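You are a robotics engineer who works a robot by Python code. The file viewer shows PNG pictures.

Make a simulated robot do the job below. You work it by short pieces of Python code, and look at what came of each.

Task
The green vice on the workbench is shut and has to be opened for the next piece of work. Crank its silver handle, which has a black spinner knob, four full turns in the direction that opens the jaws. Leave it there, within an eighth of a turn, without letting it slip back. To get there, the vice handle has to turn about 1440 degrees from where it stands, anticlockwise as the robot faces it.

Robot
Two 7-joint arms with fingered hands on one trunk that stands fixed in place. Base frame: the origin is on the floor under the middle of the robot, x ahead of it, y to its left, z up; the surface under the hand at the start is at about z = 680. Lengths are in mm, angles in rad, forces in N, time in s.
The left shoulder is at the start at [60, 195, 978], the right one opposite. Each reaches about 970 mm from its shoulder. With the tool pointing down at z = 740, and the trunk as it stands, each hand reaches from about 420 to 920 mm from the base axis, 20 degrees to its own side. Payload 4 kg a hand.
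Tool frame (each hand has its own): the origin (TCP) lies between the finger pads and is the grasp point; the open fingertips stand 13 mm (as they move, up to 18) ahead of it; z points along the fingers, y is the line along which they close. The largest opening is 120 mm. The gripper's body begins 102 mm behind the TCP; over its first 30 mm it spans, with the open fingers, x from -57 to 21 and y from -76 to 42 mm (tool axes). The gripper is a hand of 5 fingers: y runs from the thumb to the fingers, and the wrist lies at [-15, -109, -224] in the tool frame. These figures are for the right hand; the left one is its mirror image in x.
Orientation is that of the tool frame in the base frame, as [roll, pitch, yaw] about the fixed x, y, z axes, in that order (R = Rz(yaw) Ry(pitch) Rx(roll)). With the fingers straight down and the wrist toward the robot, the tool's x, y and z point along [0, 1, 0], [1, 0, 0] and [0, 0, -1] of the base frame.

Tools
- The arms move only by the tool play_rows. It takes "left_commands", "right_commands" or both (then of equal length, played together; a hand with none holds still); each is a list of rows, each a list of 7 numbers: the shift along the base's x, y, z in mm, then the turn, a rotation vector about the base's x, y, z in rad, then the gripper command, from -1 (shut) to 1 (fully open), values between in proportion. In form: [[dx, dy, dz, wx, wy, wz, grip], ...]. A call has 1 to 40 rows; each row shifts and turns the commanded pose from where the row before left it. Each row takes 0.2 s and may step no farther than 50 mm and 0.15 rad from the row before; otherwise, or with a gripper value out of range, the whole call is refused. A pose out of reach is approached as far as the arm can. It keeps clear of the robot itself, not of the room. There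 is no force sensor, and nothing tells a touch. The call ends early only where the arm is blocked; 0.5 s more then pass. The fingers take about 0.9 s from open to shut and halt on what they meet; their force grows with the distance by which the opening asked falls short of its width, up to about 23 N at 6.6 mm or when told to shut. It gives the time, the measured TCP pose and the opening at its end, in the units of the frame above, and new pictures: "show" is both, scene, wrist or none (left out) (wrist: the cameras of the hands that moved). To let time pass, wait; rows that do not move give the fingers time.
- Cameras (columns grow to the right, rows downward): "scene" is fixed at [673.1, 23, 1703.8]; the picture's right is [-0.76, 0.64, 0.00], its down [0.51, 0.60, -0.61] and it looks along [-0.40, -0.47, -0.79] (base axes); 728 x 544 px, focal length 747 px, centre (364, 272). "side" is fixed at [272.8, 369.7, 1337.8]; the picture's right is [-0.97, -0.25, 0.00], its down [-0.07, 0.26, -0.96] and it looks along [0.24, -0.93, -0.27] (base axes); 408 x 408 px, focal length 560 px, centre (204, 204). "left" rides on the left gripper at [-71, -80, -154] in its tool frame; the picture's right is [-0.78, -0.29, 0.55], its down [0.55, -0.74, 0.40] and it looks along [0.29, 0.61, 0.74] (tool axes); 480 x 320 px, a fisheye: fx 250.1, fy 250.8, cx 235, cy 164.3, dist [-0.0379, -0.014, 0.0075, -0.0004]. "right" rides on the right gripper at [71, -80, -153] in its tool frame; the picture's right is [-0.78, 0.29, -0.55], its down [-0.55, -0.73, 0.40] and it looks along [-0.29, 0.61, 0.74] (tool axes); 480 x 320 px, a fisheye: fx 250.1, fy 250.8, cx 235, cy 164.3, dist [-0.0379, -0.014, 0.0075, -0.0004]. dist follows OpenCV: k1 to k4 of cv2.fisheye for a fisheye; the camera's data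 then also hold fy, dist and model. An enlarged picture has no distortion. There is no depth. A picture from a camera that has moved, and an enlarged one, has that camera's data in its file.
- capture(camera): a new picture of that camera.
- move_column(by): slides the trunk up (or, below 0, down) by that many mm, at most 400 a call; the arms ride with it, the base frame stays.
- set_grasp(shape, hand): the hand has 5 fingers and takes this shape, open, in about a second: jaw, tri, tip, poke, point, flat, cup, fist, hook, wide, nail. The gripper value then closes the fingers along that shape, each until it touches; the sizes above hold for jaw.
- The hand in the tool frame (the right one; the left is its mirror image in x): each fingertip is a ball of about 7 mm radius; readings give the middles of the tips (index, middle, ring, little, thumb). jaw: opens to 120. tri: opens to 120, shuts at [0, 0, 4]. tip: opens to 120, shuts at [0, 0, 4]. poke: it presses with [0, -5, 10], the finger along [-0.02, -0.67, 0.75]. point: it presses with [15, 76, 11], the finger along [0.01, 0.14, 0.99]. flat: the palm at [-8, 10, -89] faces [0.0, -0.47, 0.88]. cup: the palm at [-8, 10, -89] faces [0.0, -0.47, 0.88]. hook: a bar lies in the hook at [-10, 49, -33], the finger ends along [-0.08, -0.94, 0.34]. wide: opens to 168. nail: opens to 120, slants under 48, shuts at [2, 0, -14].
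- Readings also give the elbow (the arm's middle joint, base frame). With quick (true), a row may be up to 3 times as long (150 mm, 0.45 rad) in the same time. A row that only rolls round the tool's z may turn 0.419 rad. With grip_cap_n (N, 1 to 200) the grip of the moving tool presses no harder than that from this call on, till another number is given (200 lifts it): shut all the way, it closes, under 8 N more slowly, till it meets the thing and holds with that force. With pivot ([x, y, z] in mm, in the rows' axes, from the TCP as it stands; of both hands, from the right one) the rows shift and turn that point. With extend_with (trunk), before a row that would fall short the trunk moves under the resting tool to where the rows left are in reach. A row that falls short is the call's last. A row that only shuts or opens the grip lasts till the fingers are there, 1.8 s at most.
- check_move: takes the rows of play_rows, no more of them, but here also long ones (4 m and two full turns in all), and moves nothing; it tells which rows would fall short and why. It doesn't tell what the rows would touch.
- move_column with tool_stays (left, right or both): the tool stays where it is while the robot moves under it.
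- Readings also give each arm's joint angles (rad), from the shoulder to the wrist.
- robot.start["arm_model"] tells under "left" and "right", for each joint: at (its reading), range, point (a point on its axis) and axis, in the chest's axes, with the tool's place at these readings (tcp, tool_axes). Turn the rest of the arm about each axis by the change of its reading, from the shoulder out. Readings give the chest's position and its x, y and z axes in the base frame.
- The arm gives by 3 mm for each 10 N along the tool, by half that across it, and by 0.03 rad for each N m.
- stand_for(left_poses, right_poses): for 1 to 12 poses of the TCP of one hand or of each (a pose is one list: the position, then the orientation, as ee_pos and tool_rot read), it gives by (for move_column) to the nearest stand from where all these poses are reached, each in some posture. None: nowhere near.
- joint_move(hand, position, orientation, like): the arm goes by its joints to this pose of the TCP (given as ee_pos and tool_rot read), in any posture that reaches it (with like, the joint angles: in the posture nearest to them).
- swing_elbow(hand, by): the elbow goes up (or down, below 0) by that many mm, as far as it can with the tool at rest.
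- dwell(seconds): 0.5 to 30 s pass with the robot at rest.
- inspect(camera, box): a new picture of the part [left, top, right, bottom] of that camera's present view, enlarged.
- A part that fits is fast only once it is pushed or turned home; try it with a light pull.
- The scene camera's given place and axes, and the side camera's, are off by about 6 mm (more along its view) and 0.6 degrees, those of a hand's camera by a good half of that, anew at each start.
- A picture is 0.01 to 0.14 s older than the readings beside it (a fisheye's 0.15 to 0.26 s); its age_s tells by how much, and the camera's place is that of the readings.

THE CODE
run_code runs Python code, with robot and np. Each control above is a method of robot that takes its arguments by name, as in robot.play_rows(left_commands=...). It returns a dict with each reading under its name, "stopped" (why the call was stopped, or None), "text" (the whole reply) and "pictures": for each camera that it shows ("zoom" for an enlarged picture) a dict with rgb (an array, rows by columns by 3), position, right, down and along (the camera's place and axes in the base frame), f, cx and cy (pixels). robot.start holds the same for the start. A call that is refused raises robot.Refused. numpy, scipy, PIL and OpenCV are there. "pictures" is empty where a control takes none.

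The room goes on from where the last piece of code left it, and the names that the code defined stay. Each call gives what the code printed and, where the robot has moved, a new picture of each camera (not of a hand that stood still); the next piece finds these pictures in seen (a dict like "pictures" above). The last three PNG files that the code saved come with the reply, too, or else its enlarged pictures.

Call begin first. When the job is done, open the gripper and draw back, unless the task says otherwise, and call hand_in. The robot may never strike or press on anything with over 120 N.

Request:
begin()

```text
The code runs in /workdir/runs/start0.
clock: 0.0
left_ee_pos: [486.5, -53.2, 1185.4]
left_tool_rot: [3.14, -0.002, 1.571]
left_grip_width: 119.5
left_shape: jaw
left_fingertips: [[-6.3, 67.7, 4.3], [11.8, 66.9, 4.4], [27.7, 68.3, 0.3], [43.3, 69.2, -18.3], [0.4, -67.1, 2.2]]
left_joint angles: [-0.442, 0.293, 0.417, 1.292, 2.327, -1.381, -2.351]
left_elbow: [174.1, 241.2, 1311.0]
right_ee_pos: [348.1, -527.3, 1171.8]
right_tool_rot: [-3.14, -0.002, 1.57]
right_grip_width: 120.1
right_shape: jaw
right_fingertips: [[5.7, 67.1, 4.9], [-10.7, 66.9, 4.6], [-28.0, 67.2, 0.2], [-42.8, 68.6, -18.2], [0.6, -66.7, 2.0]]
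right_joint angles: [0.244, -0.326, -0.182, 1.506, -0.052, 1.234, -0.559]
right_elbow: [-17.9, -302.0, 1308.2]
trunk travel left (down, up): [-400.0, 190.0]
chest position: [1.4, -1.3, 977.1]
chest axes: [[1.0, 0.0, -0.0008], [0.0, 1.0, 0.001], [0.0008, -0.001, 1.0]]
at 0 s; pictures: scene, right, left, side
```

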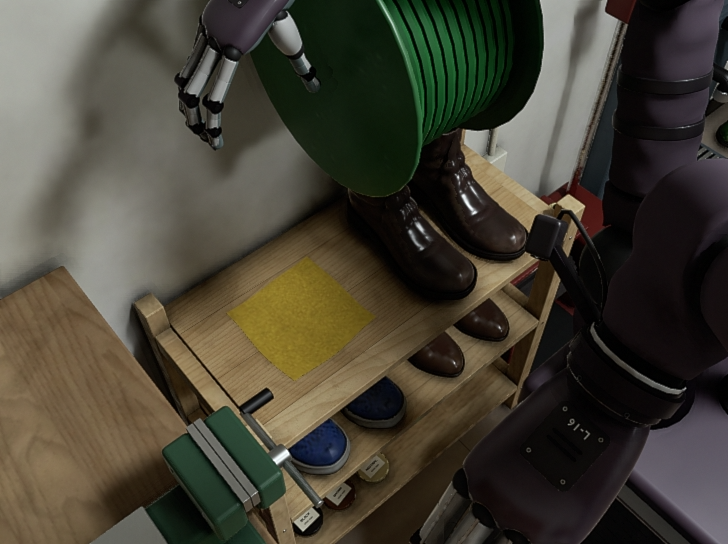

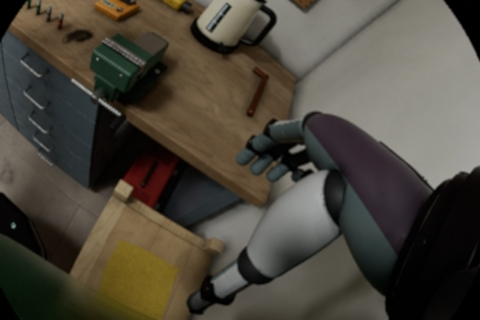

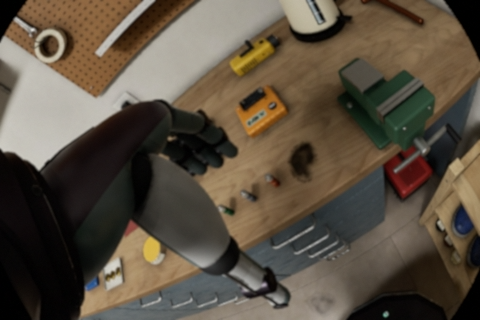

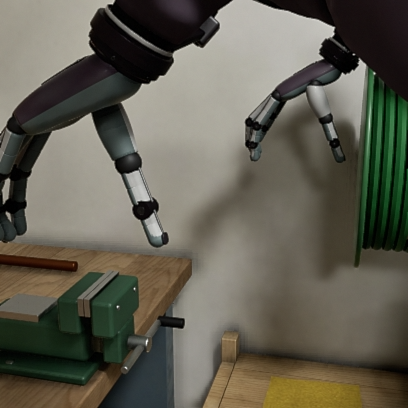

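```python
import json
s=robot.start
print(s.keys())
for k,v in s.items():
    if k not in('pictures','text'): print(k,v)
for k,p in s['pictures'].items():
    print(k,{a:b for a,b in p.items() if a!='rgb'})
from PIL import Image
z1=robot.inspect(camera='scene',box=[200,370,360,530])
z2=robot.inspect(camera='side',box=[90,280,210,400])
print({a:b for a,b in z1['pictures']['zoom'].items() if a!='rgb'},z1['pictures']['zoom']['rgb'].shape)
print({a:b for a,b in z2['pictures']['zoom'].items() if a!='rgb'},z2['pictures']['zoom']['rgb'].shape)
```

```text
dict_keys(['stopped', 'text', 'clock', 'left_ee_pos', 'left_tool_rot', 'left_grip_width', 'left_shape', 'left_fingertips', 'left_joint angles', 'left_elbow', 'right_ee_pos', 'right_tool_rot', 'right_grip_width', 'right_shape', 'right_fingertips', 'right_joint angles', 'right_elbow', 'trunk travel left (down, up)', 'chest position', 'chest axes', 'pictures', 'arm_model'])
stopped None
clock 0.0
left_ee_pos [486.5, -53.2, 1185.4]
left_tool_rot [3.14, -0.002, 1.571]
left_grip_width 119.5
left_shape jaw
left_fingertips [[-6.3, 67.7, 4.3], [11.8, 66.9, 4.4], [27.7, 68.3, 0.3], [43.3, 69.2, -18.3], [0.4, -67.1, 2.2]]
left_joint angles [-0.442, 0.293, 0.417, 1.292, 2.327, -1.381, -2.351]
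left_elbow [174.1, 241.2, 1311.0]
right_ee_pos [348.1, -527.3, 1171.8]
right_tool_rot [-3.14, -0.002, 1.57]
right_grip_width 120.1
right_shape jaw
right_fingertips [[5.7, 67.1, 4.9], [-10.7, 66.9, 4.6], [-28.0, 67.2, 0.2], [-42.8, 68.6, -18.2], [0.6, -66.7, 2.0]]
right_joint angles [0.244, -0.326, -0.182, 1.506, -0.052, 1.234, -0.559]
right_elbow [-17.9, -302.0, 1308.2]
trunk travel left (down, up) [-400.0, 190.0]
chest position [1.4, -1.3, 977.1]
chest axes [[1.0, 0.0, -0.0008], [0.0, 1.0, 0.001], [0.0008, -0.001, 1.0]]
arm_model {'left': {'at': [-0.44122, 0.29252, 0.41783, 1.29224, 2.32617, -1.38056, -2.35148], 'range': [[-2.25147, 2.25147], [-1.46608, 2.05949], [-2.56563, 2.56563], [0.03491, 2.56563], [-2.86234, 2.86234], [-2.00713, 2.00713], [-3.00197, 3.00197]], 'point': [[59.3, 138.5, -155.9], [59.2, 195.6, 0.1], [86.7, 218.2, 99.7], [174.0, 241.3, 332.2], [252.4, 178.3, 396.4], [375.8, -35.1, 432.8], [417.9, -35.2, 376.9]], 'axis': [[-0.0008, 0.3438, 0.939], [0.4273, 0.8491, -0.3106], [-0.2599, -0.2136, -0.9417], [0.7419, 0.5801, -0.3363], [-0.6658, 0.697, -0.2664], [-0.5667, -0.7046, -0.4271], [-0.6025, 0.0009, 0.7981]], 'slides': [False, False, False, False, False, False, False], 'tcp': [484.6, -50.4, 209.2], 'tool_axes': [[-0.0004, 1.0, -0.0014], [1.0, 0.0004, 0.0009], [0.0009, -0.0014, -1.0]]}, 'right': {'at': [0.24487, -0.32638, -0.18151, 1.50639, -0.05306, 1.2336, -0.55833], 'range': [[-2.25147, 2.25147], [-1.46608, 2.05949], [-2.56563, 2.56563], [0.03491, 2.56563], [-2.86234, 2.86234], [-2.00713, 2.00713], [-3.00197, 3.00197]], 'point': [[59.3, -136.8, -155.6], [59.2, -193.7, 0.5], [26.2, -220.2, 97.4], [-18.3, -300.3, 329.4], [62.7, -365.1, 388.2], [236.9, -540.4, 420.1], [279.0, -540.5, 364.3]], 'axis': [[0.0008, 0.342, -0.9397], [0.2422, 0.9117, 0.332],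 [-0.3119, -0.2508, 0.9164], [0.4041, 0.8379, 0.3669], [0.838, -0.4999, 0.2186], [0.423, 0.8484, 0.3184], [0.6025, -0.0008, -0.7982]], 'slides': [False, False, False, False, False, False, False], 'tcp': [345.7, -525.6, 196.5], 'tool_axes': [[0.0001, 1.0, -0.0009], [1.0, -0.0001, 0.0008], [0.0008, -0.0009, -1.0]]}}
scene {'position': array([ 673.1,   23. , 1703.8]), 'right': array([-0.7646,  0.6445,  0.    ]), 'down': array([ 0.5087,  0.6035, -0.614 ]), 'along': array([-0.3957, -0.4695, -0.7893]), 'f': 747.3, 'cx': 364.0, 'cy': 272.0, 'age_s': 0.105}
right {'position': array([ 267.6, -456.8, 1327.2]), 'right': array([ 0.2922, -0.7849,  0.5465]), 'down': array([-0.735 , -0.5499, -0.3967]), 'along': array([ 0.6119, -0.2857, -0.7375]), 'f': 250.1, 'cx': 235.0, 'cy': 164.3, 'fy': 250.8, 'dist': array([-0.0379, -0.014 ,  0.0075, -0.0004]), 'model': 'fisheye', 'age_s': 0.226}
left {'position': array([ 405.8, -123.5, 1340.1]), 'right': array([-0.2907, -0.7842, -0.5482]), 'down': array([-0.7357,  0.5496, -0.3961]), 'along': array([ 0.6119,  0.2881, -0.7366]), 'f': 250.1, 'cx': 235.0, 'cy': 164.3, 'fy': 250.8, 'dist': array([-0.0379, -0.014 ,  0.0075, -0.0004]), 'model': 'fisheye', 'age_s': 0.223}
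side {'position': array([ 272.8,  369.7, 1337.8]), 'right': array([-0.9687, -0.2482,  0.    ]), 'down': array([-0.0661,  0.258 , -0.9639]), 'along': array([ 0.2392, -0.9337, -0.2663]), 'f': 560.5, 'cx': 204.0, 'cy': 204.0, 'age_s': 0.099}
{'position': array([ 673.1,   23. , 1703.8]), 'right': array([-0.7646,  0.6445,  0.    ]), 'down': array([ 0.5087,  0.6035, -0.614 ]), 'along': array([-0.3957, -0.4695, -0.7893]), 'f': 2540.9, 'cx': 649.6, 'cy': -333.2, 'age_s': 0.105} (544, 728, 3)
{'position': array([ 272.8,  369.7, 1337.8]), 'right': array([-0.9687, -0.2482,  0.    ]), 'down': array([-0.0661,  0.258 , -0.9639]), 'along': array([ 0.2392, -0.9337, -0.2663]), 'f': 1905.7, 'cx': 387.6, 'cy': -258.4, 'age_s': 0.099} (408, 408, 3)
at 0 s; pictures: 002_zoom.png, 003_zoom.png
```

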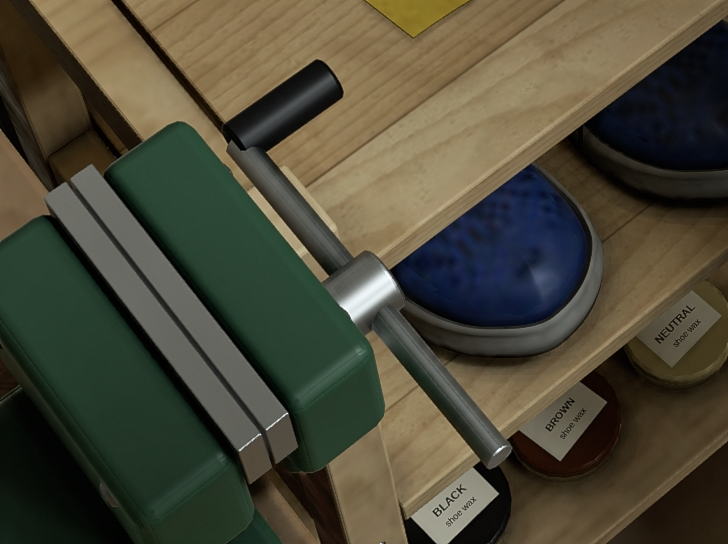

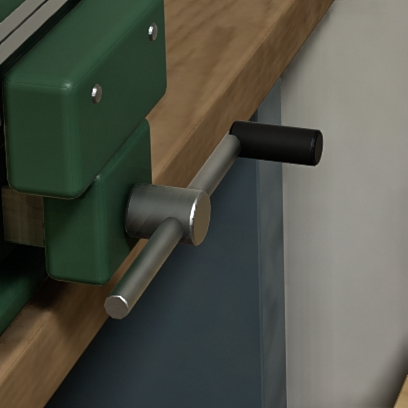

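```python
import cv2
from scipy.spatial.transform import Rotation as Rot
def ray(p,uv):
    u,v=uv
    if p.get('model')=='fisheye':
        K=np.array([[p['f'],0,p['cx']],[0,p['fy'],p['cy']],[0,0,1.]])
        x,y=cv2.fisheye.undistortPoints(np.array([[[u,v]]],float),K,np.array(p['dist'],float))[0,0]
    else:
        x=(u-p['cx'])/p['f'];y=(v-p['cy'])/p.get('fy',p['f'])
    d=x*np.array(p['right'])+y*np.array(p['down'])+np.array(p['along'])
    return np.array(p['position'],float),d/np.linalg.norm(d)
def proj(p,X):
    d=np.array(X,float)-p['position']
    c=np.array([d@p['right'],d@p['down'],d@p['along']])
    if p.get('model')=='fisheye':
        K=np.array([[p['f'],0,p['cx']],[0,p['fy'],p['cy']],[0,0,1.]])
        return cv2.fisheye.distortPoints(np.array([[c[:2]/c[2]]]),K,np.array(p['dist'],float))[0,0]
    return np.array([p['cx']+p['f']*c[0]/c[2],p['cy']+p.get('fy',p['f'])*c[1]/c[2]])
def tri(*obs):
    A=np.zeros((3,3));b=np.zeros(3);rs=[]
    for p,uv in obs:
        o,d=ray(p,uv);M=np.eye(3)-np.outer(d,d);A+=M;b+=M@o;rs.append((o,M))
    X=np.linalg.solve(A,b)
    return X.round(1),[round(float(np.linalg.norm(M@(X-o))),1) for o,M in rs]
Z1=z1['pictures']['zoom'];Z2=z2['pictures']['zoom']
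for n,a,b in [('knob end',(329,78),(317,147)),('knob base',(237,136),(235,139)),('hub front',(385,279),(201,218)),('rod end',(499,457),(117,306))]:
    print(n,tri((Z1,a),(Z2,b)))
z3=robot.inspect(camera='side',box=[0,230,200,408])
z4=robot.inspect(camera='right',box=[50,20,180,140])
z5=robot.inspect(camera='left',box=[330,50,480,200])
```

```text
knob end (array([ 490. , -363.1,  942.7]), [3.0, 3.0])
knob base (array([ 527.1, -364.3,  942. ]), [4.6, 4.6])
hub front (array([ 518.6, -292.7,  942.3]), [3.2, 3.2])
rod end (array([ 526.8, -223.2,  942.4]), [3.6, 3.6])
at 0 s; pictures: 004_zoom.png, 005_zoom.png, 006_zoom.png
```

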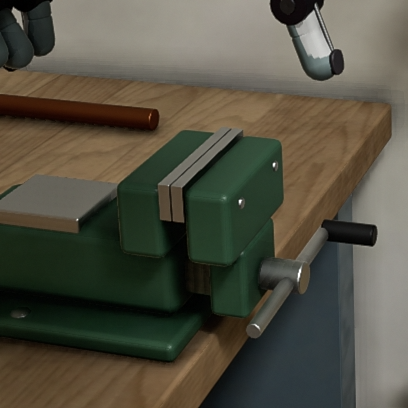

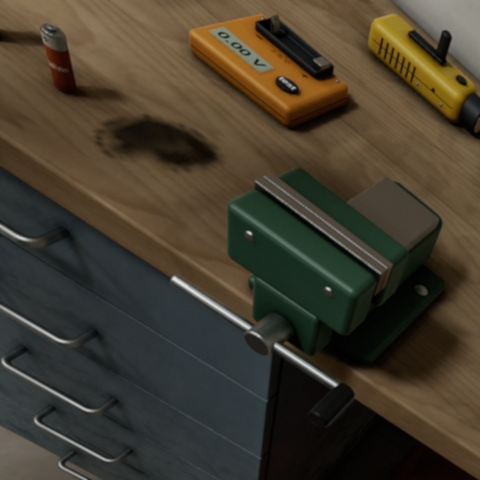

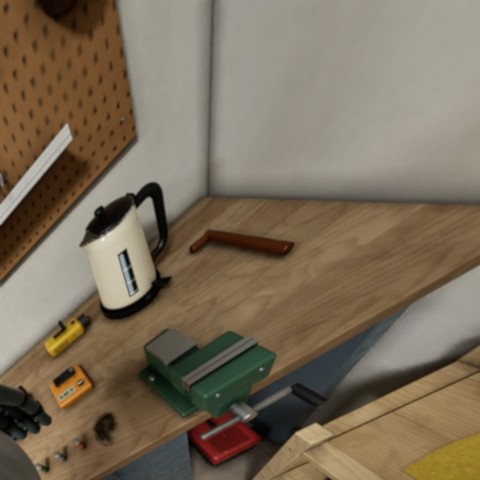

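```python
P=robot.start['pictures'];Z3=z3['pictures']['zoom'];Z4=z4['pictures']['zoom'];Z5=z5['pictures']['zoom']
print('knob end',tri((Z1,(329,78)),(Z2,(317,147)),(Z4,(319,419)),(Z5,(321,402))))
print('hub',tri((Z1,(385,279)),(Z2,(201,218)),(Z4,(258,342)),(Z5,(250,416))))
print('rod end',tri((Z1,(499,457)),(Z2,(117,306)),(Z4,(174,280)),(Z5,(204,437))))
print('screw L',tri((Z2,(97,93)),(Z4,(249,235))),'screw R',tri((Z2,(153,31)),(Z4,(328,291))))
print('rear post',tri((P['scene'],(148,305)),(P['side'],(231,335)),(P['right'],(215,246))))
print('front post',tri((Z5,(313,433)),(P['right'],(124,189))))
print('bench corner',tri((P['scene'],(64,266)),(P['side'],(192,259)),(P['right'],(266,203))))
def onplane(p,uv,ax,val):
    o,d=ray(p,uv);return (o+d*(val-o[ax])/d[ax]).round(0)
print('rack far posts',onplane(P['scene'],(570,205),2,730))
for x in (150,200,250,300):
    print(x,[onplane(P['side'],uv,0,x) for uv in[(357,265),(367,70)]],[onplane(P['scene'],uv,0,x) for uv in[(380,195),(420,120),(380,0),(255,60)]])
# circle reach
def Rtool(z,y):
    z=np.array(z,float);z/=np.linalg.norm(z);y=np.array(y,float);y-=z*(y@z);y/=np.linalg.norm(y)
    return np.column_stack([np.cross(y,z),y,z])
def rpy(R):return Rot.from_matrix(R).as_euler('xyz').tolist()
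C=np.array([500,-293,942.])
for hand in('right','left'):
  for ang in range(0,360,45):
    a=np.radians(ang);R=Rtool([1,0,0],[0,np.cos(a),np.sin(a)])
    poses=[list(C+70*np.array([0,np.cos(t),np.sin(t)]))+rpy(R) for t in np.arange(8)*np.pi/4]
    r=robot.stand_for(**{hand+'_poses':poses})
    print(hand,ang,r['text'][:150].replace('\n',' | '))
```

```text
knob end (array([ 492.3, -365.2,  940.3]), [5.4, 1.2, 2.5, 4.8])
hub (array([ 521. , -295.2,  940.3]), [5.4, 1.9, 2.4, 3.9])
rod end (array([ 528.1, -226.1,  939.1]), [4.8, 3.3, 2.1, 2.1])
screw L (array([ 552.4, -265.9, 1004.1]), [1.6, 1.6]) screw R (array([ 552.1, -325.8, 1004.6]), [1.5, 1.5])
rear post (array([ 490.4, -724.7,  729.6]), [2.7, 1.4, 3.7])
front post (array([ 499.1, -437.4,  715. ]), [1.2, 1.2])
bench corner (array([ 579.6, -730.5,  898.9]), [2.0, 2.0, 1.7])
rack far posts [-192. -436.  730.]
150 [array([  150., -3317.,   -68.]), array([  150., -4539.,  1173.])] [array([ 150., -560.,  886.]), array([ 150., -488., 1079.]), array([ 150., -569., 1208.]), array([ 150., -874.,  953.])]
200 [array([  200., -1816.,   504.]), array([  200., -2540.,  1240.])] [array([ 200., -504.,  964.]), array([ 200., -439., 1139.]), array([ 200., -512., 1256.]), array([ 200., -788., 1025.])]
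250 [array([ 250., -315., 1077.]), array([ 250., -542., 1307.])] [array([ 250., -449., 1042.]), array([ 250., -391., 1199.]), array([ 250., -455., 1303.]), array([ 250., -702., 1096.])]
300 [array([ 300., 1186., 1649.]), array([ 300., 1457., 1374.])] [array([ 300., -393., 1121.]), array([ 300., -342., 1258.]), array([ 300., -399., 1350.]), array([ 300., -617., 1168.])]
solution.py:74: UserWarning: Gimbal lock detected. Setting third angle to zero since it is not possible to uniquely determine all angles.
right 0 by: 0.0
right 45 by: 0.0
right 90 by: 0.0
right 135 by: 0.0
right 180 by: 100.0
right 225 by: -100.0
right 270 by: -100.0
right 315 by: 0.0
left 0 by: None
left 45 by: -100.0
left 90 by: -100.0
left 135 by: 0.0
left 180 by: 0.0
left 225 by: 0.0
left 270 by: 0.0
left 315 by: 0.0
at 0 s; pictures: scene, side
```

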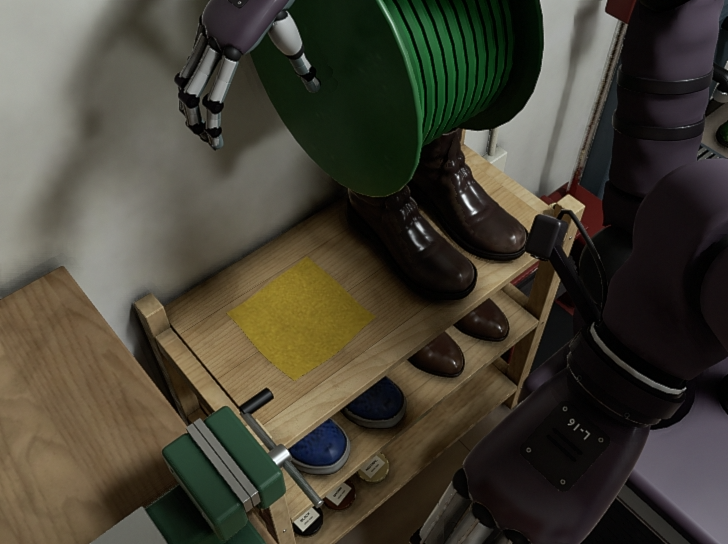

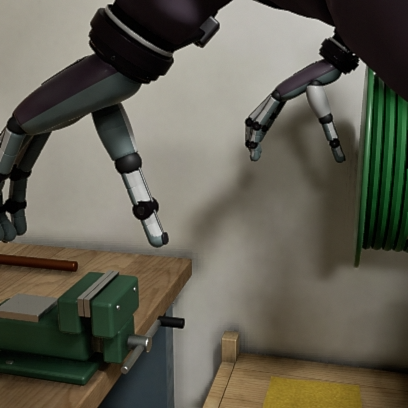

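```python
from scipy.optimize import least_squares
AM=robot.start['arm_model'];CH=np.array(robot.start['chest position'])
def fk(h,q,ch=CH):
    m=AM[h];R=np.eye(3);t=np.zeros(3);pts=[]
    for i in range(7):
        p=np.array(m['point'][i]);a=np.array(m['axis'][i]);a=a/np.linalg.norm(a)
        pts.append(R@p+t+ch)
        Ri=Rot.from_rotvec(a*(q[i]-m['at'][i])).as_matrix()
        t=R@(p-Ri@p)+t;R=R@Ri
    return R@np.array(m['tcp'])+t+ch,R@np.array(m['tool_axes']).T,np.array(pts)
def ik(h,p,R,q0,w=0.5):
    rg=np.array(AM[h]['range']);q0=np.clip(q0,rg[:,0]+1e-3,rg[:,1]-1e-3)
    def f(q):
        a,b,_=fk(h,q);return np.r_[a-p,200*Rot.from_matrix(b@R.T).as_rotvec(),w*(q-q0)]
    r=least_squares(f,q0,bounds=(rg[:,0],rg[:,1]));return r.x,np.linalg.norm(r.fun[:6])
np.set_printoptions(precision=2,suppress=True,linewidth=150)
q0=np.array(AM['left']['at']);p0,R0,_=fk('left',q0)
for ang in(135,180,210,225,250):
    a=np.radians(ang);R1=Rtool([1,0,0],[0,np.cos(a),np.sin(a)]);p1=np.array([440,-293,1000.])
    rv=Rot.from_matrix(R1@R0.T).as_rotvec();q=q0.copy();mx=0
    for s_ in np.linspace(0,1,15)[1:]:
        q,e=ik('left',p0+s_*(p1-p0),Rot.from_rotvec(rv*s_).as_matrix()@R0,q);mx=max(mx,e)
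    print(ang,'maxerr',round(mx,1),q,fk('left',q)[2][3],fk('left',q)[2][5])
    for t in np.arange(4)*np.pi/2:
        q,e=ik('left',C+70*np.array([0,np.cos(t),np.sin(t)]),R1,q);print('    ',round(e,1),q,fk('left',q)[2][3],fk('left',q)[2][5])
    print(robot.check_move(left_commands=[list(p1-p0)+list(rv)+[1]])['text'])
```

```text
135 maxerr 0.0 [-1.12  0.97  0.2   1.96  0.56 -1.73 -1.48] [ 189.37  -12.8  1234.28] [ 216.28 -205.64  933.79]
     0.0 [-0.99  1.04  0.08  2.07  0.41 -1.82 -1.3 ] [ 233.81   -9.91 1209.28] [ 276.29 -135.64  875.78]
     0.0 [-1.05  0.96  0.14  1.89  0.48 -1.61 -1.46] [ 210.09   -0.74 1232.49] [ 276.28 -205.64  945.79]
     0.0 [-1.07  1.23  0.16  1.61  0.46 -1.63 -1.49] [ 219.77  -64.22 1159.94] [ 276.28 -275.64  875.79]
     0.0 [-1.02  1.3   0.11  1.78  0.42 -1.82 -1.34] [ 239.71  -67.55 1135.04] [ 276.28 -205.64  805.78]
every row is in reach
left fingertips at the last pose, as now bent (base frame): [[445.0, -344.0, 1043.0], [445.0, -332.0, 1055.0], [440.0, -321.0, 1068.0], [422.0, -311.0, 1079.0], [442.0, -245.0, 953.0]]
180 maxerr 0.0 [-0.99  0.75  0.34  2.01  0.72 -1.18 -2.31] [ 196.51   59.39 1275.35] [ 216.28 -184.41 1015.03]
     0.0 [-0.83  0.78  0.26  2.17  0.46 -1.25 -2.12] [ 237.6    74.14 1259.68] [ 276.28 -114.41  957.01]
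     0.0 [-0.91  0.75  0.3   1.92  0.63 -1.05 -2.32] [ 215.82   70.37 1270.64] [ 276.28 -184.41 1027.03]
     0.0 [-0.96  1.03  0.29  1.7   0.6  -1.12 -2.31] [ 235.27   -6.13 1211.46] [ 276.28 -254.41  957.03]
     0.0 [-0.89  1.07  0.25  1.93  0.45 -1.31 -2.12] [ 257.67   -2.92 1195.89] [ 276.28 -184.41  887.01]
every row is in reach
left fingertips at the last pose, as now bent (base frame): [[445.0, -360.0, 994.0], [445.0, -360.0, 1011.0], [440.0, -361.0, 1028.0], [422.0, -362.0, 1043.0], [442.0, -226.0, 1000.0]]
210 maxerr 0.0 [-1.21  0.68  0.06  1.85  1.2  -0.78 -3.  ] [ 147.46   59.17 1293.05] [ 216.3  -206.46 1067.36]
     0.0 [-1.04  0.7   0.06  2.04  0.85 -0.81 -2.71] [ 188.14   72.45 1284.52] [ 276.29 -136.47 1009.34]
     0.0 [-1.27  0.71 -0.17  1.75  1.21 -0.58 -3.  ] [ 141.77   46.86 1289.03] [ 276.3  -206.46 1079.35]
     0.0 [-1.28  0.98 -0.13  1.54  1.19 -0.64 -2.93] [ 155.7   -29.69 1234.79] [ 276.3  -276.47 1009.36]
     0.0 [-1.2   0.99 -0.07  1.82  0.86 -0.81 -2.56] [ 176.42  -25.54 1229.83] [ 276.29 -206.48  939.33]
every row is in reach
left fingertips at the last pose, as now bent (base frame): [[445.0, -348.0, 961.0], [445.0, -356.0, 976.0], [440.0, -366.0, 990.0], [422.0, -374.0, 1003.0], [442.0, -235.0, 1034.0]]
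225 maxerr 25.8 [-2.    1.03 -1.    1.85  1.57 -0.1  -3.  ] [ -41.05  -28.63 1233.22] [ 219.55 -202.23 1066.31]
     0.0 [-1.71  0.91 -0.73  1.94  1.12 -0.31 -2.73] [  45.43  -17.31 1261.04] [ 276.29 -156.86 1029.45]
     0.0 [-1.99  1.32 -1.2   1.69  0.98  0.2  -2.21] [ -46.37  -89.39 1160.66] [ 276.28 -226.83 1099.4 ]
     0.0 [-1.95  1.6  -1.2   1.48  1.    0.25 -1.97] [ -37.15 -133.27 1070.59] [ 276.28 -296.82 1029.39]
     0.0 [-2.05  1.79 -1.35  1.72  1.88  0.4  -2.68] [ -63.89 -136.2  1006.41] [ 276.29 -226.86  959.44]
left hand would fall short: row 1 (row 1: joint 7 at its end (1 is at the shoulder); short by 112.0 mm and 0.96 rad; another posture of the arm reaches the last pose; with extend_with the robot looks for a place from which the rows are in reach)
left fingertips at the last pose, as now bent (base frame): [[445.0, -336.0, 949.0], [445.0, -348.0, 961.0], [440.0, -361.0, 972.0], [422.0, -372.0, 982.0], [442.0, -245.0, 1048.0]]
250 maxerr 80.2 [-2.14  1.58 -1.38  1.63  0.88  0.65 -2.22] [ -98.85 -106.55 1075.44] [ 216.28 -269.97 1107.18]
     0.0 [-2.03  1.48 -1.23  1.81  1.    0.36 -2.47] [ -62.58 -110.02 1110.6 ] [ 276.28 -199.99 1049.19]
     0.0 [-1.98  1.54 -1.36  1.53  0.85  0.61 -2.27] [ -47.06 -121.38 1096.93] [ 276.28 -269.98 1119.18]
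     0.0 [-1.92  1.73 -1.34  1.3   0.84  0.64 -2.05] [ -22.34 -145.8  1032.26] [ 276.28 -339.96 1049.17]
     0.0 [-1.99  1.71 -1.18  1.59  0.96  0.4  -2.21] [ -50.11 -137.84 1032.02] [ 276.28 -269.98  979.18]
left hand would fall short: row 1 (row 1: joint 7 at its end (1 is at the shoulder); short by 174.0 mm and 1.623 rad; another posture of the arm reaches the last pose; with extend_with the robot looks for a place from which the rows are in reach)
left fingertips at the last pose, as now bent (base frame): [[445.0, -310.0, 935.0], [445.0, -326.0, 941.0], [440.0, -342.0, 946.0], [422.0, -357.0, 950.0], [442.0, -270.0, 1063.0]]
at 0 s; pictures: scene, side
```

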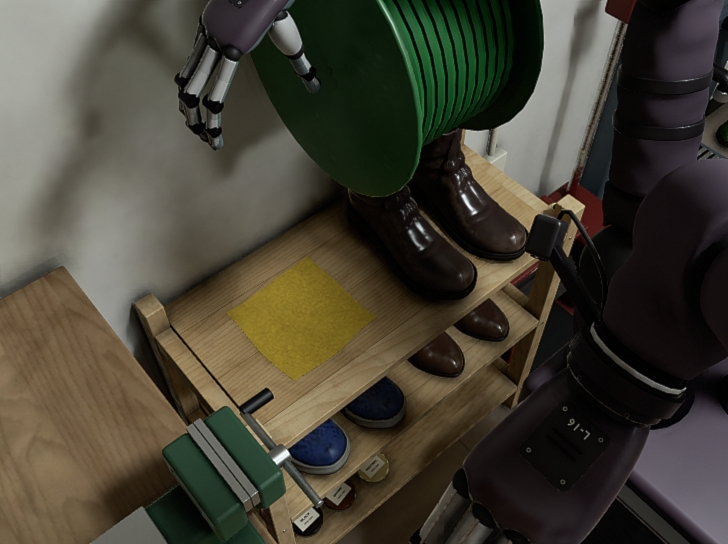

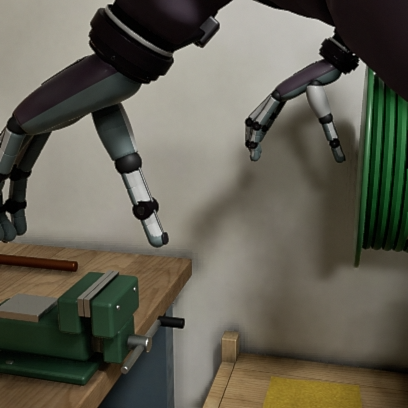

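```python
last=robot.start
def pose(r=None):
    r=r or last
    return np.array(r['left_ee_pos'],float),Rot.from_euler('xyz',r['left_tool_rot']).as_matrix()
cmdp,cmdR=pose()
def brief(r):
    print('t',r['clock'],'stop',r['stopped'],'pos',r['left_ee_pos'],'rot',r['left_tool_rot'],'w',r['left_grip_width'],'q',r['left_joint angles'],'elb',r['left_elbow'],'chest',r['chest position'])
def go(p,R,g,step=25,rstep=0.1,**kw):
    global last,cmdp,cmdR
    d=np.array(p,float)-cmdp;rv=Rot.from_matrix(R@cmdR.T).as_rotvec()
    n=int(max(1,np.ceil(np.linalg.norm(d)/step),np.ceil(np.linalg.norm(rv)/rstep)))
    rows=[[float(x) for x in list(d/n)+list(rv/n)+[g]]]*n
    last=robot.play_rows(left_commands=rows,**kw);cmdp=np.array(p,float);cmdR=R;brief(last);return last
RG=Rtool([1,0,0],[0,-1,0])
r=go([435,-293,1020],RG,1)
print(r['text'])
```

```text
t 5.5 stop None pos [433.8, -290.2, 1021.5] rot [-2.515, -1.566, -0.623] w 119.5 q [-0.99, 0.693, 0.36, 2.007, 0.766, -1.143, -2.354] elb [188.9, 72.7, 1285.0] chest [0.2, -2.0, 977.6]
clock: 5.5
left_ee_pos: [433.8, -290.2, 1021.5]
left_tool_rot: [-2.515, -1.566, -0.623]
left_grip_width: 119.5
left_shape: jaw
left_fingertips: [[-6.3, 67.7, 4.3], [11.8, 66.9, 4.4], [27.7, 68.3, 0.3], [43.3, 69.2, -18.3], [0.4, -67.1, 2.2]]
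left_joint angles: [-0.99, 0.693, 0.36, 2.007, 0.766, -1.143, -2.354]
left_elbow: [188.9, 72.7, 1285.0]
right_ee_pos: [347.7, -528.1, 1172.5]
right_tool_rot: [-3.14, -0.002, 1.57]
right_grip_width: 120.1
right_shape: jaw
right_fingertips: [[5.7, 67.1, 4.9], [-10.7, 66.9, 4.6], [-28.0, 67.2, 0.2], [-42.8, 68.6, -18.2], [0.6, -66.7, 2.0]]
right_joint angles: [0.244, -0.326, -0.18, 1.506, -0.054, 1.236, -0.557]
right_elbow: [-16.7, -299.7, 1306.7]
left joints allow a turn about the tool's z of: [0.349, -5.585]
trunk travel left (down, up): [-400.0, 190.0]
chest position: [0.2, -2.0, 977.6]
chest axes: [[1.0, 0.0, -0.0005], [0.0, 1.0, 0.0017], [0.0005, -0.0017, 1.0]]
at 6 s; pictures: scene, left, side
```

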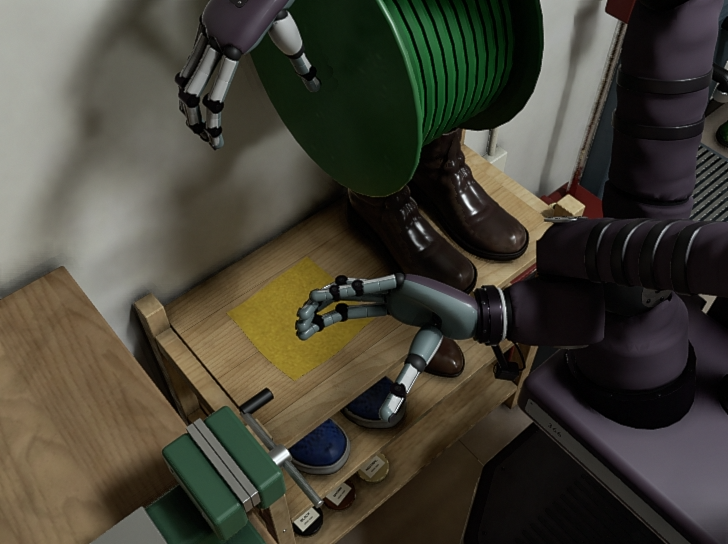

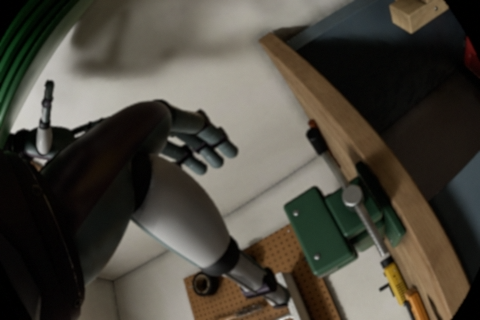

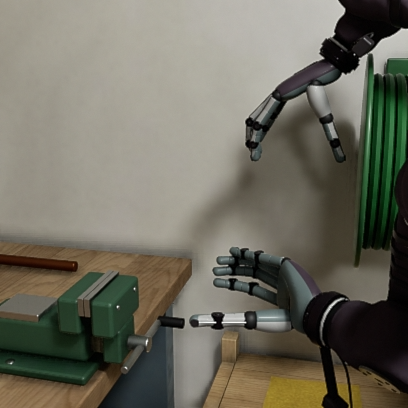

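```python
def save(p,name,pts=None):
    im=p['rgb'].copy()
    for X in pts or []:
        u,v=proj(p,X);cv2.drawMarker(im,(int(round(u)),int(round(v))),(255,0,255),cv2.MARKER_CROSS,9,1)
    Image.fromarray(im).save(name)
def zoomat(cam,X,half,base=None):
    p=base or robot.capture(camera=cam)['pictures'][cam]
    u,v=proj(p,X);H,W=p['rgb'].shape[:2]
    u=min(max(u,half),W-half);v=min(max(v,half),H-half)
    return robot.inspect(camera=cam,box=[int(u-half),int(v-half),int(u+half),int(v+half)])['pictures']['zoom']
def tips(r=None):
    r=r or last;p,R=pose(r);return [p+R@np.array(t) for t in r['left_fingertips']]
A0=zoomat('left',[520,-295,940],90)
last=robot.set_grasp(shape='tri',hand='left');print(last['left_fingertips'])
r=go([445,-365,940],RG,-0.3)
r=go([445,-365,940],RG,-0.3)
print(r['left_fingertips'])
K=np.array([492,-365,940.])
A1=zoomat('left',K,60);B1=zoomat('scene',K+[-20,0,0],60);C1=zoomat('side',K+[-20,0,0],45)
pts=tips()+[K,[521,-295,940],[528,-226,939]]
save(A1,'a.png',pts);save(B1,'b.png',pts);save(C1,'c.png',pts)
```

```text
[[-8.8, 66.4, 5.3], [9.1, 67.2, 4.8], [24.0, -10.7, -60.0], [37.8, -11.8, -68.6], [0.0, -67.3, 1.3]]
t 8.1 stop None pos [443.0, -365.5, 941.0] rot [-2.838, -1.566, -0.299] w 42.5 q [-1.042, 1.009, 0.319, 1.768, 0.686, -1.21, -2.316] elb [210.9, -14.0, 1219.9] chest [0.3, -2.3, 977.6]
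t 8.8 stop None pos [443.2, -365.4, 940.8] rot [-2.862, -1.564, -0.276] w 42.1 q [-1.04, 1.007, 0.319, 1.77, 0.686, -1.208, -2.316] elb [210.9, -14.0, 1219.9] chest [0.3, -2.3, 977.6]
[[-8.5, 27.8, 5.2], [9.1, 28.7, 4.1], [23.8, -9.9, -65.7], [36.9, -11.5, -72.8], [0.1, -28.7, 4.4]]
at 9 s; pictures: scene, left, side, a.png, b.png, c.png
```

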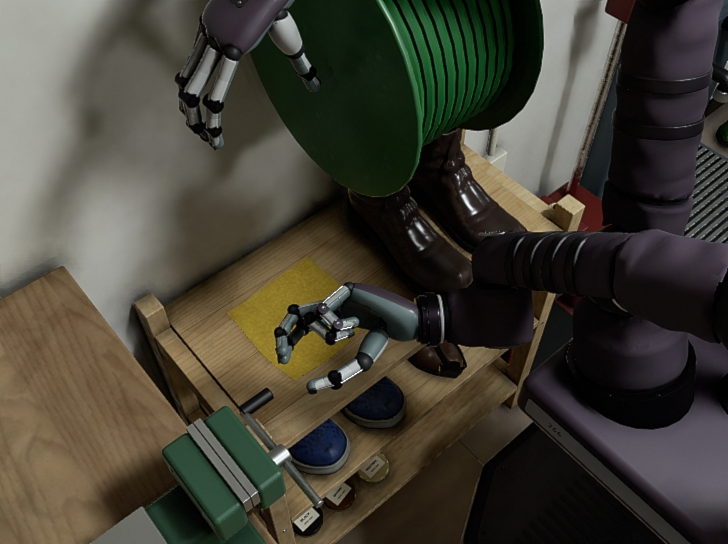

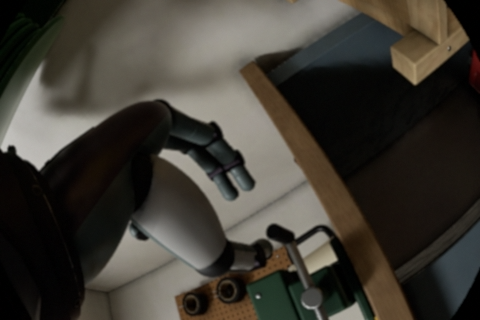

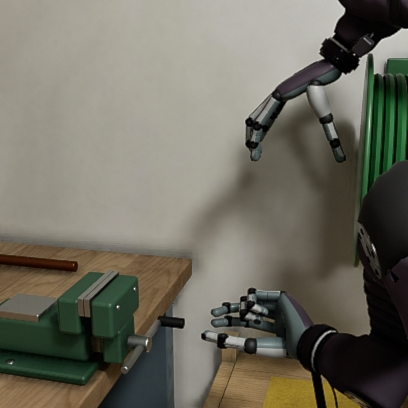

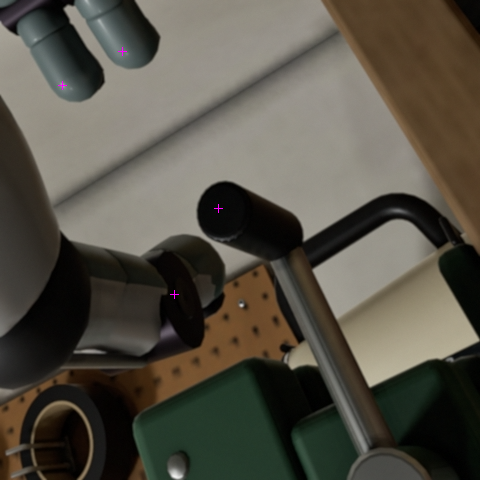

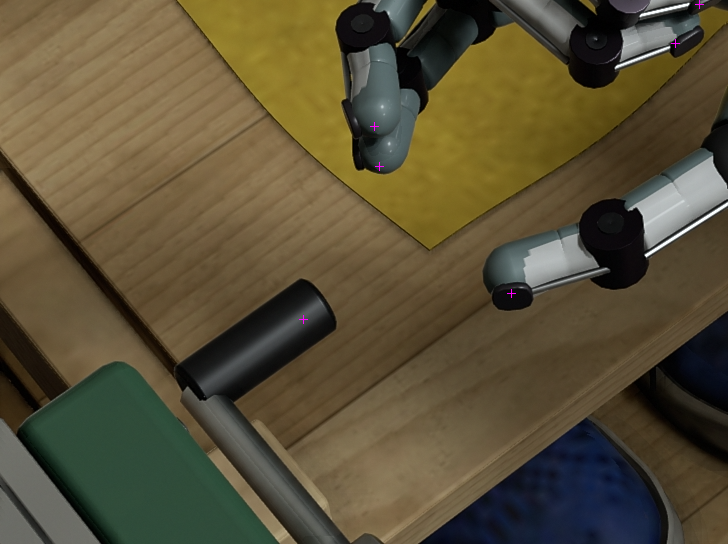

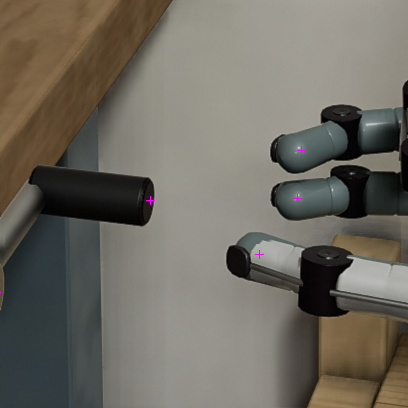

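```python
A2=zoomat('left',[515,-320,940],65)
def big(p,name,k=2,pts=None):
    im=cv2.resize(p['rgb'],None,fx=k,fy=k,interpolation=cv2.INTER_CUBIC)
    im=(255*(im/255.)**0.65).astype(np.uint8)
    for X in pts or []:
        u,v=proj(p,X)*k;cv2.drawMarker(im,(int(round(u)),int(round(v))),(255,0,255),cv2.MARKER_CROSS,9,1)
    Image.fromarray(im).save(name)
pts=[[491,-363,941],[520,-293,941],[528,-223,941],[524,-363,941]]
big(A0,'a.png',2,pts);big(A2,'b.png',2,pts)
print([(proj(A0,X)*2).round() for X in pts]);print([(proj(A2,X)*2).round() for X in pts])
```

```text
[array([170., 218.]), array([321., 427.]), array([504., 674.]), array([199., 266.])]
[array([225., 236.]), array([488., 693.]), array([ 800., 1331.]), array([301., 269.])]
at 9 s; pictures: a.png, b.png
```

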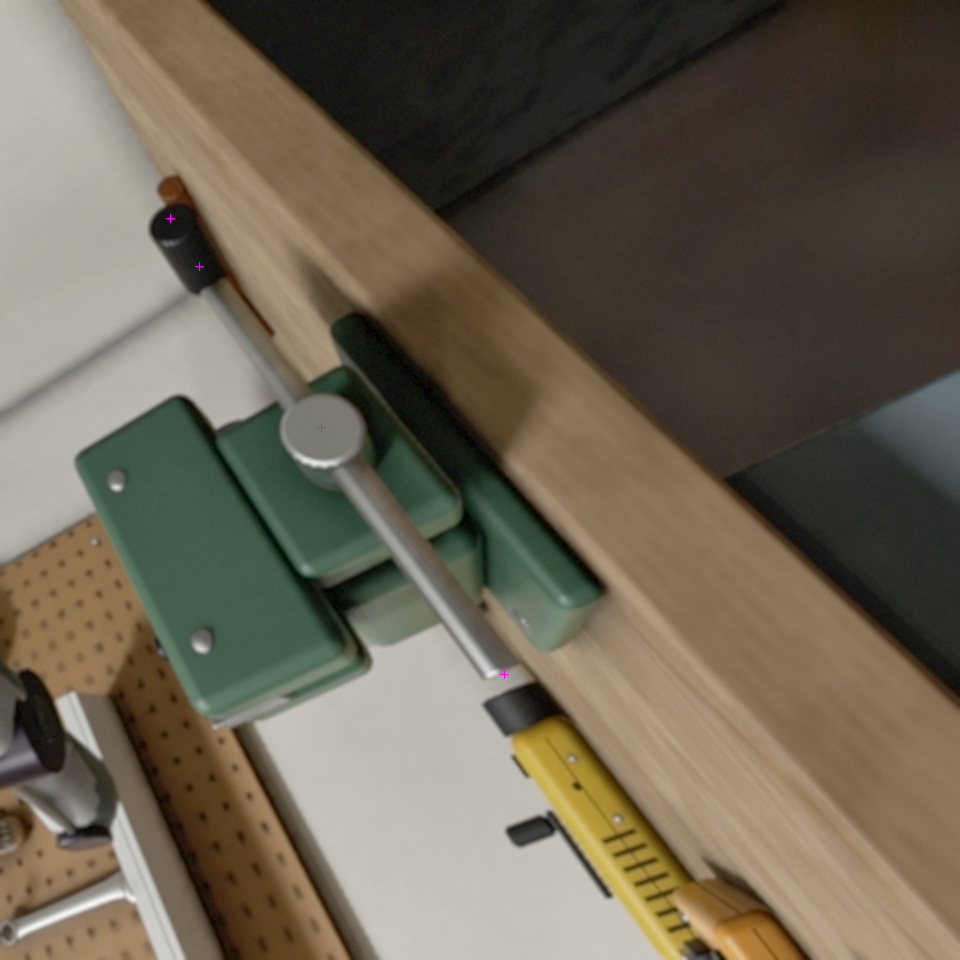

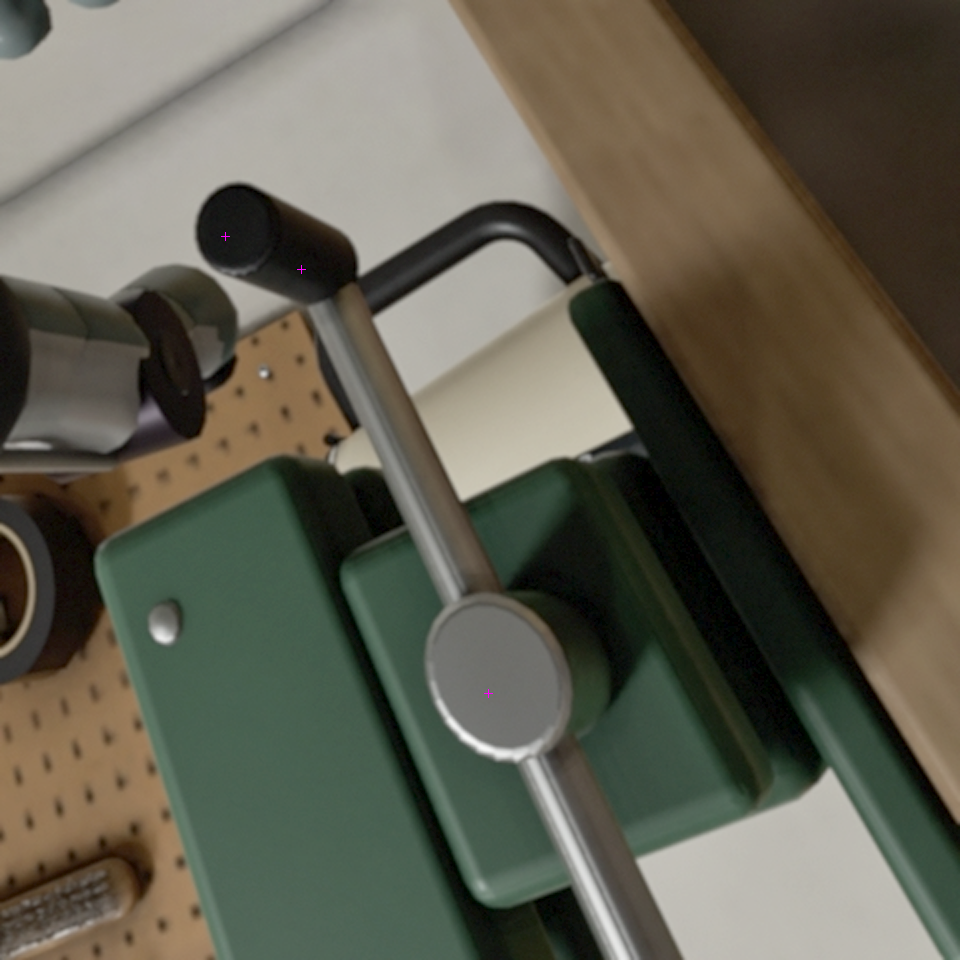

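```python
h=lambda u,v:(u/2,v/2)
print('knob',tri((A0,h(171,224)),(A2,h(237,229))))
print('hub',tri((A0,h(322,430)),(A2,h(497,674))))
print('screw',tri((A0,h(117,480)),(A2,h(164,622))))
def corr(p,ref,duv):
    q=dict(p);k=p['f']/ref['f'];q['cx']=p['cx']+duv[0]*k;q['cy']=p['cy']+duv[1]*k;return q
cS=lambda p:corr(p,B1,(2,-17));cD=lambda p:corr(p,C1,(-4,2))
print('knob',tri((cS(Z1),(329,78)),(cD(Z2),(317,147))),tri((cS(Z1),(329,78)),(cD(Z2),(317,147)),(A0,h(171,224)),(A2,h(237,229))))
print('hub',tri((cS(Z1),(385,279)),(cD(Z2),(201,218))),tri((cS(Z1),(385,279)),(cD(Z2),(201,218)),(A0,h(322,430)),(A2,h(497,674))))
print('rod',tri((cS(Z1),(499,457)),(cD(Z2),(117,306))),tri((cS(Z1),(499,457)),(cD(Z2),(117,306)),(A0,h(499,672))))
```

```text
knob (array([ 498.8, -366.2,  941.4]), [0.3, 0.3])
hub (array([ 528.5, -295. ,  940.8]), [0.0, 0.0])
screw (array([ 558.4, -325.4, 1008.3]), [0.2, 0.2])
knob (array([ 490.7, -361.4,  942.6]), [0.2, 0.2]) (array([ 491.3, -362.6,  940.8]), [1.2, 0.9, 1.5, 2.2])
hub (array([ 519.3, -291.3,  942.2]), [0.6, 0.6]) (array([ 519.9, -293.2,  940.2]), [1.6, 0.9, 1.5, 2.3])
rod (array([ 527.5, -222.1,  942.2]), [1.1, 1.1]) (array([ 527.6, -223. ,  941.5]), [1.2, 1.4, 0.7])
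at 9 s; pictures: none, as the robot has not moved
```

```python
r=go([480,-361.5,941],RG,-0.3,step=12)
r=go([503,-361.5,941],RG,-0.3,step=8)
K=np.array([505,-362,941.])
A1=zoomat('left',K,50);B1_=zoomat('scene',K,50);C1_=zoomat('side',K,40)
```

```text
t 9.9 stop None pos [479.5, -359.5, 940.5] rot [-2.522, -1.563, -0.616] w 42.3 q [-0.986, 1.011, 0.302, 1.745, 0.628, -1.155, -2.307] elb [226.7, -3.8, 1218.3] chest [0.4, -2.3, 977.6]
t 11.0 stop None pos [501.9, -360.3, 940.8] rot [-2.36, -1.563, -0.777] w 42.3 q [-0.962, 1.019, 0.283, 1.714, 0.599, -1.117, -2.3] elb [235.5, -3.4, 1216.3] chest [0.5, -2.3, 977.6]
at 11 s; pictures: scene, left, side, 049_zoom.png, 051_zoom.png, 053_zoom.png
```

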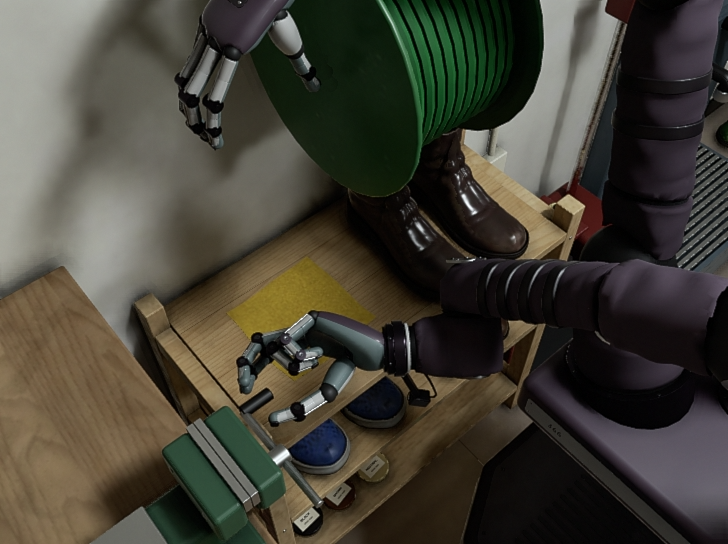

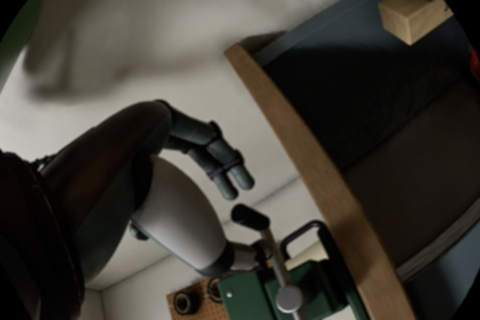

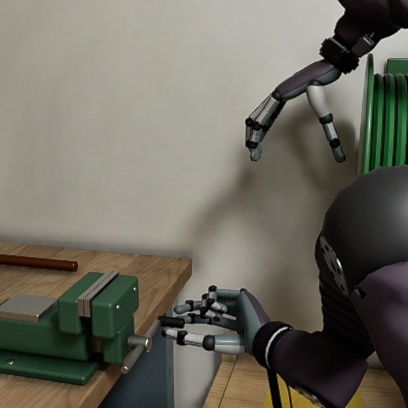

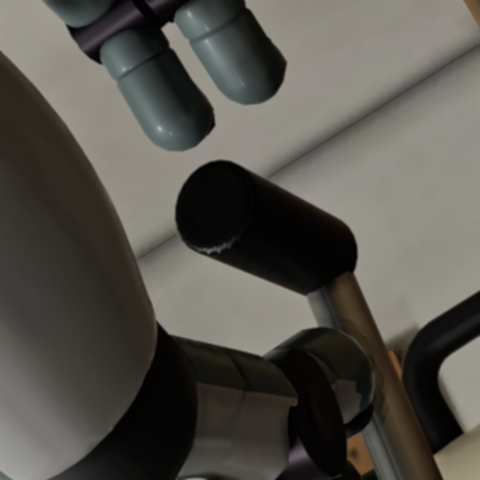

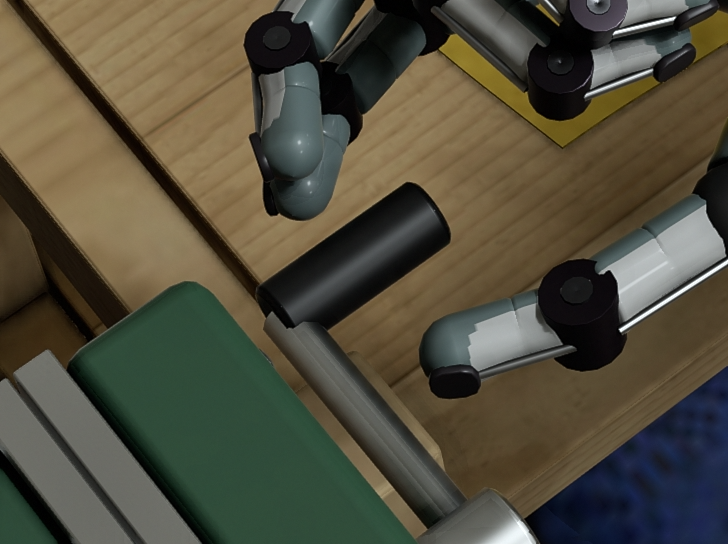

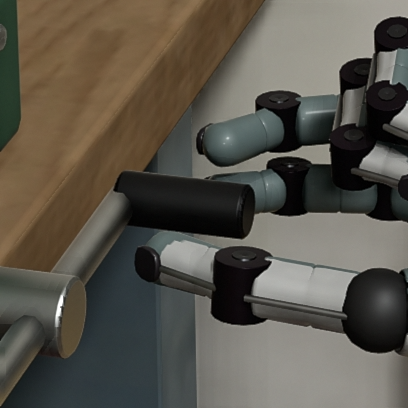

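```python
r=go([503,-361.5,941],RG,-1)
r=go([503,-361.5,941],RG,-1)
print(r['left_fingertips'])
A1=zoomat('left',K,50);B1_=zoomat('scene',K,50);C1_=zoomat('side',K,40)
```

```text
t 13.8 stop None pos [503.0, -359.4, 941.5] rot [-2.465, -1.564, -0.674] w 5.6 q [-0.963, 1.018, 0.283, 1.714, 0.6, -1.114, -2.302] elb [235.1, -2.2, 1212.1] chest [0.6, -2.1, 977.6]
t 14.2 stop None pos [503.0, -359.3, 941.7] rot [-2.465, -1.564, -0.674] w 5.6 q [-0.962, 1.018, 0.283, 1.714, 0.6, -1.115, -2.302] elb [235.1, -2.2, 1212.1] chest [0.6, -2.0, 977.6]
[[-7.9, 5.9, 2.7], [9.3, 12.0, 5.1], [24.1, -7.2, -78.2], [37.7, -7.1, -84.0], [0.9, -12.3, 4.0]]
at 14 s; pictures: scene, left, side, 058_zoom.png, 060_zoom.png, 062_zoom.png
```

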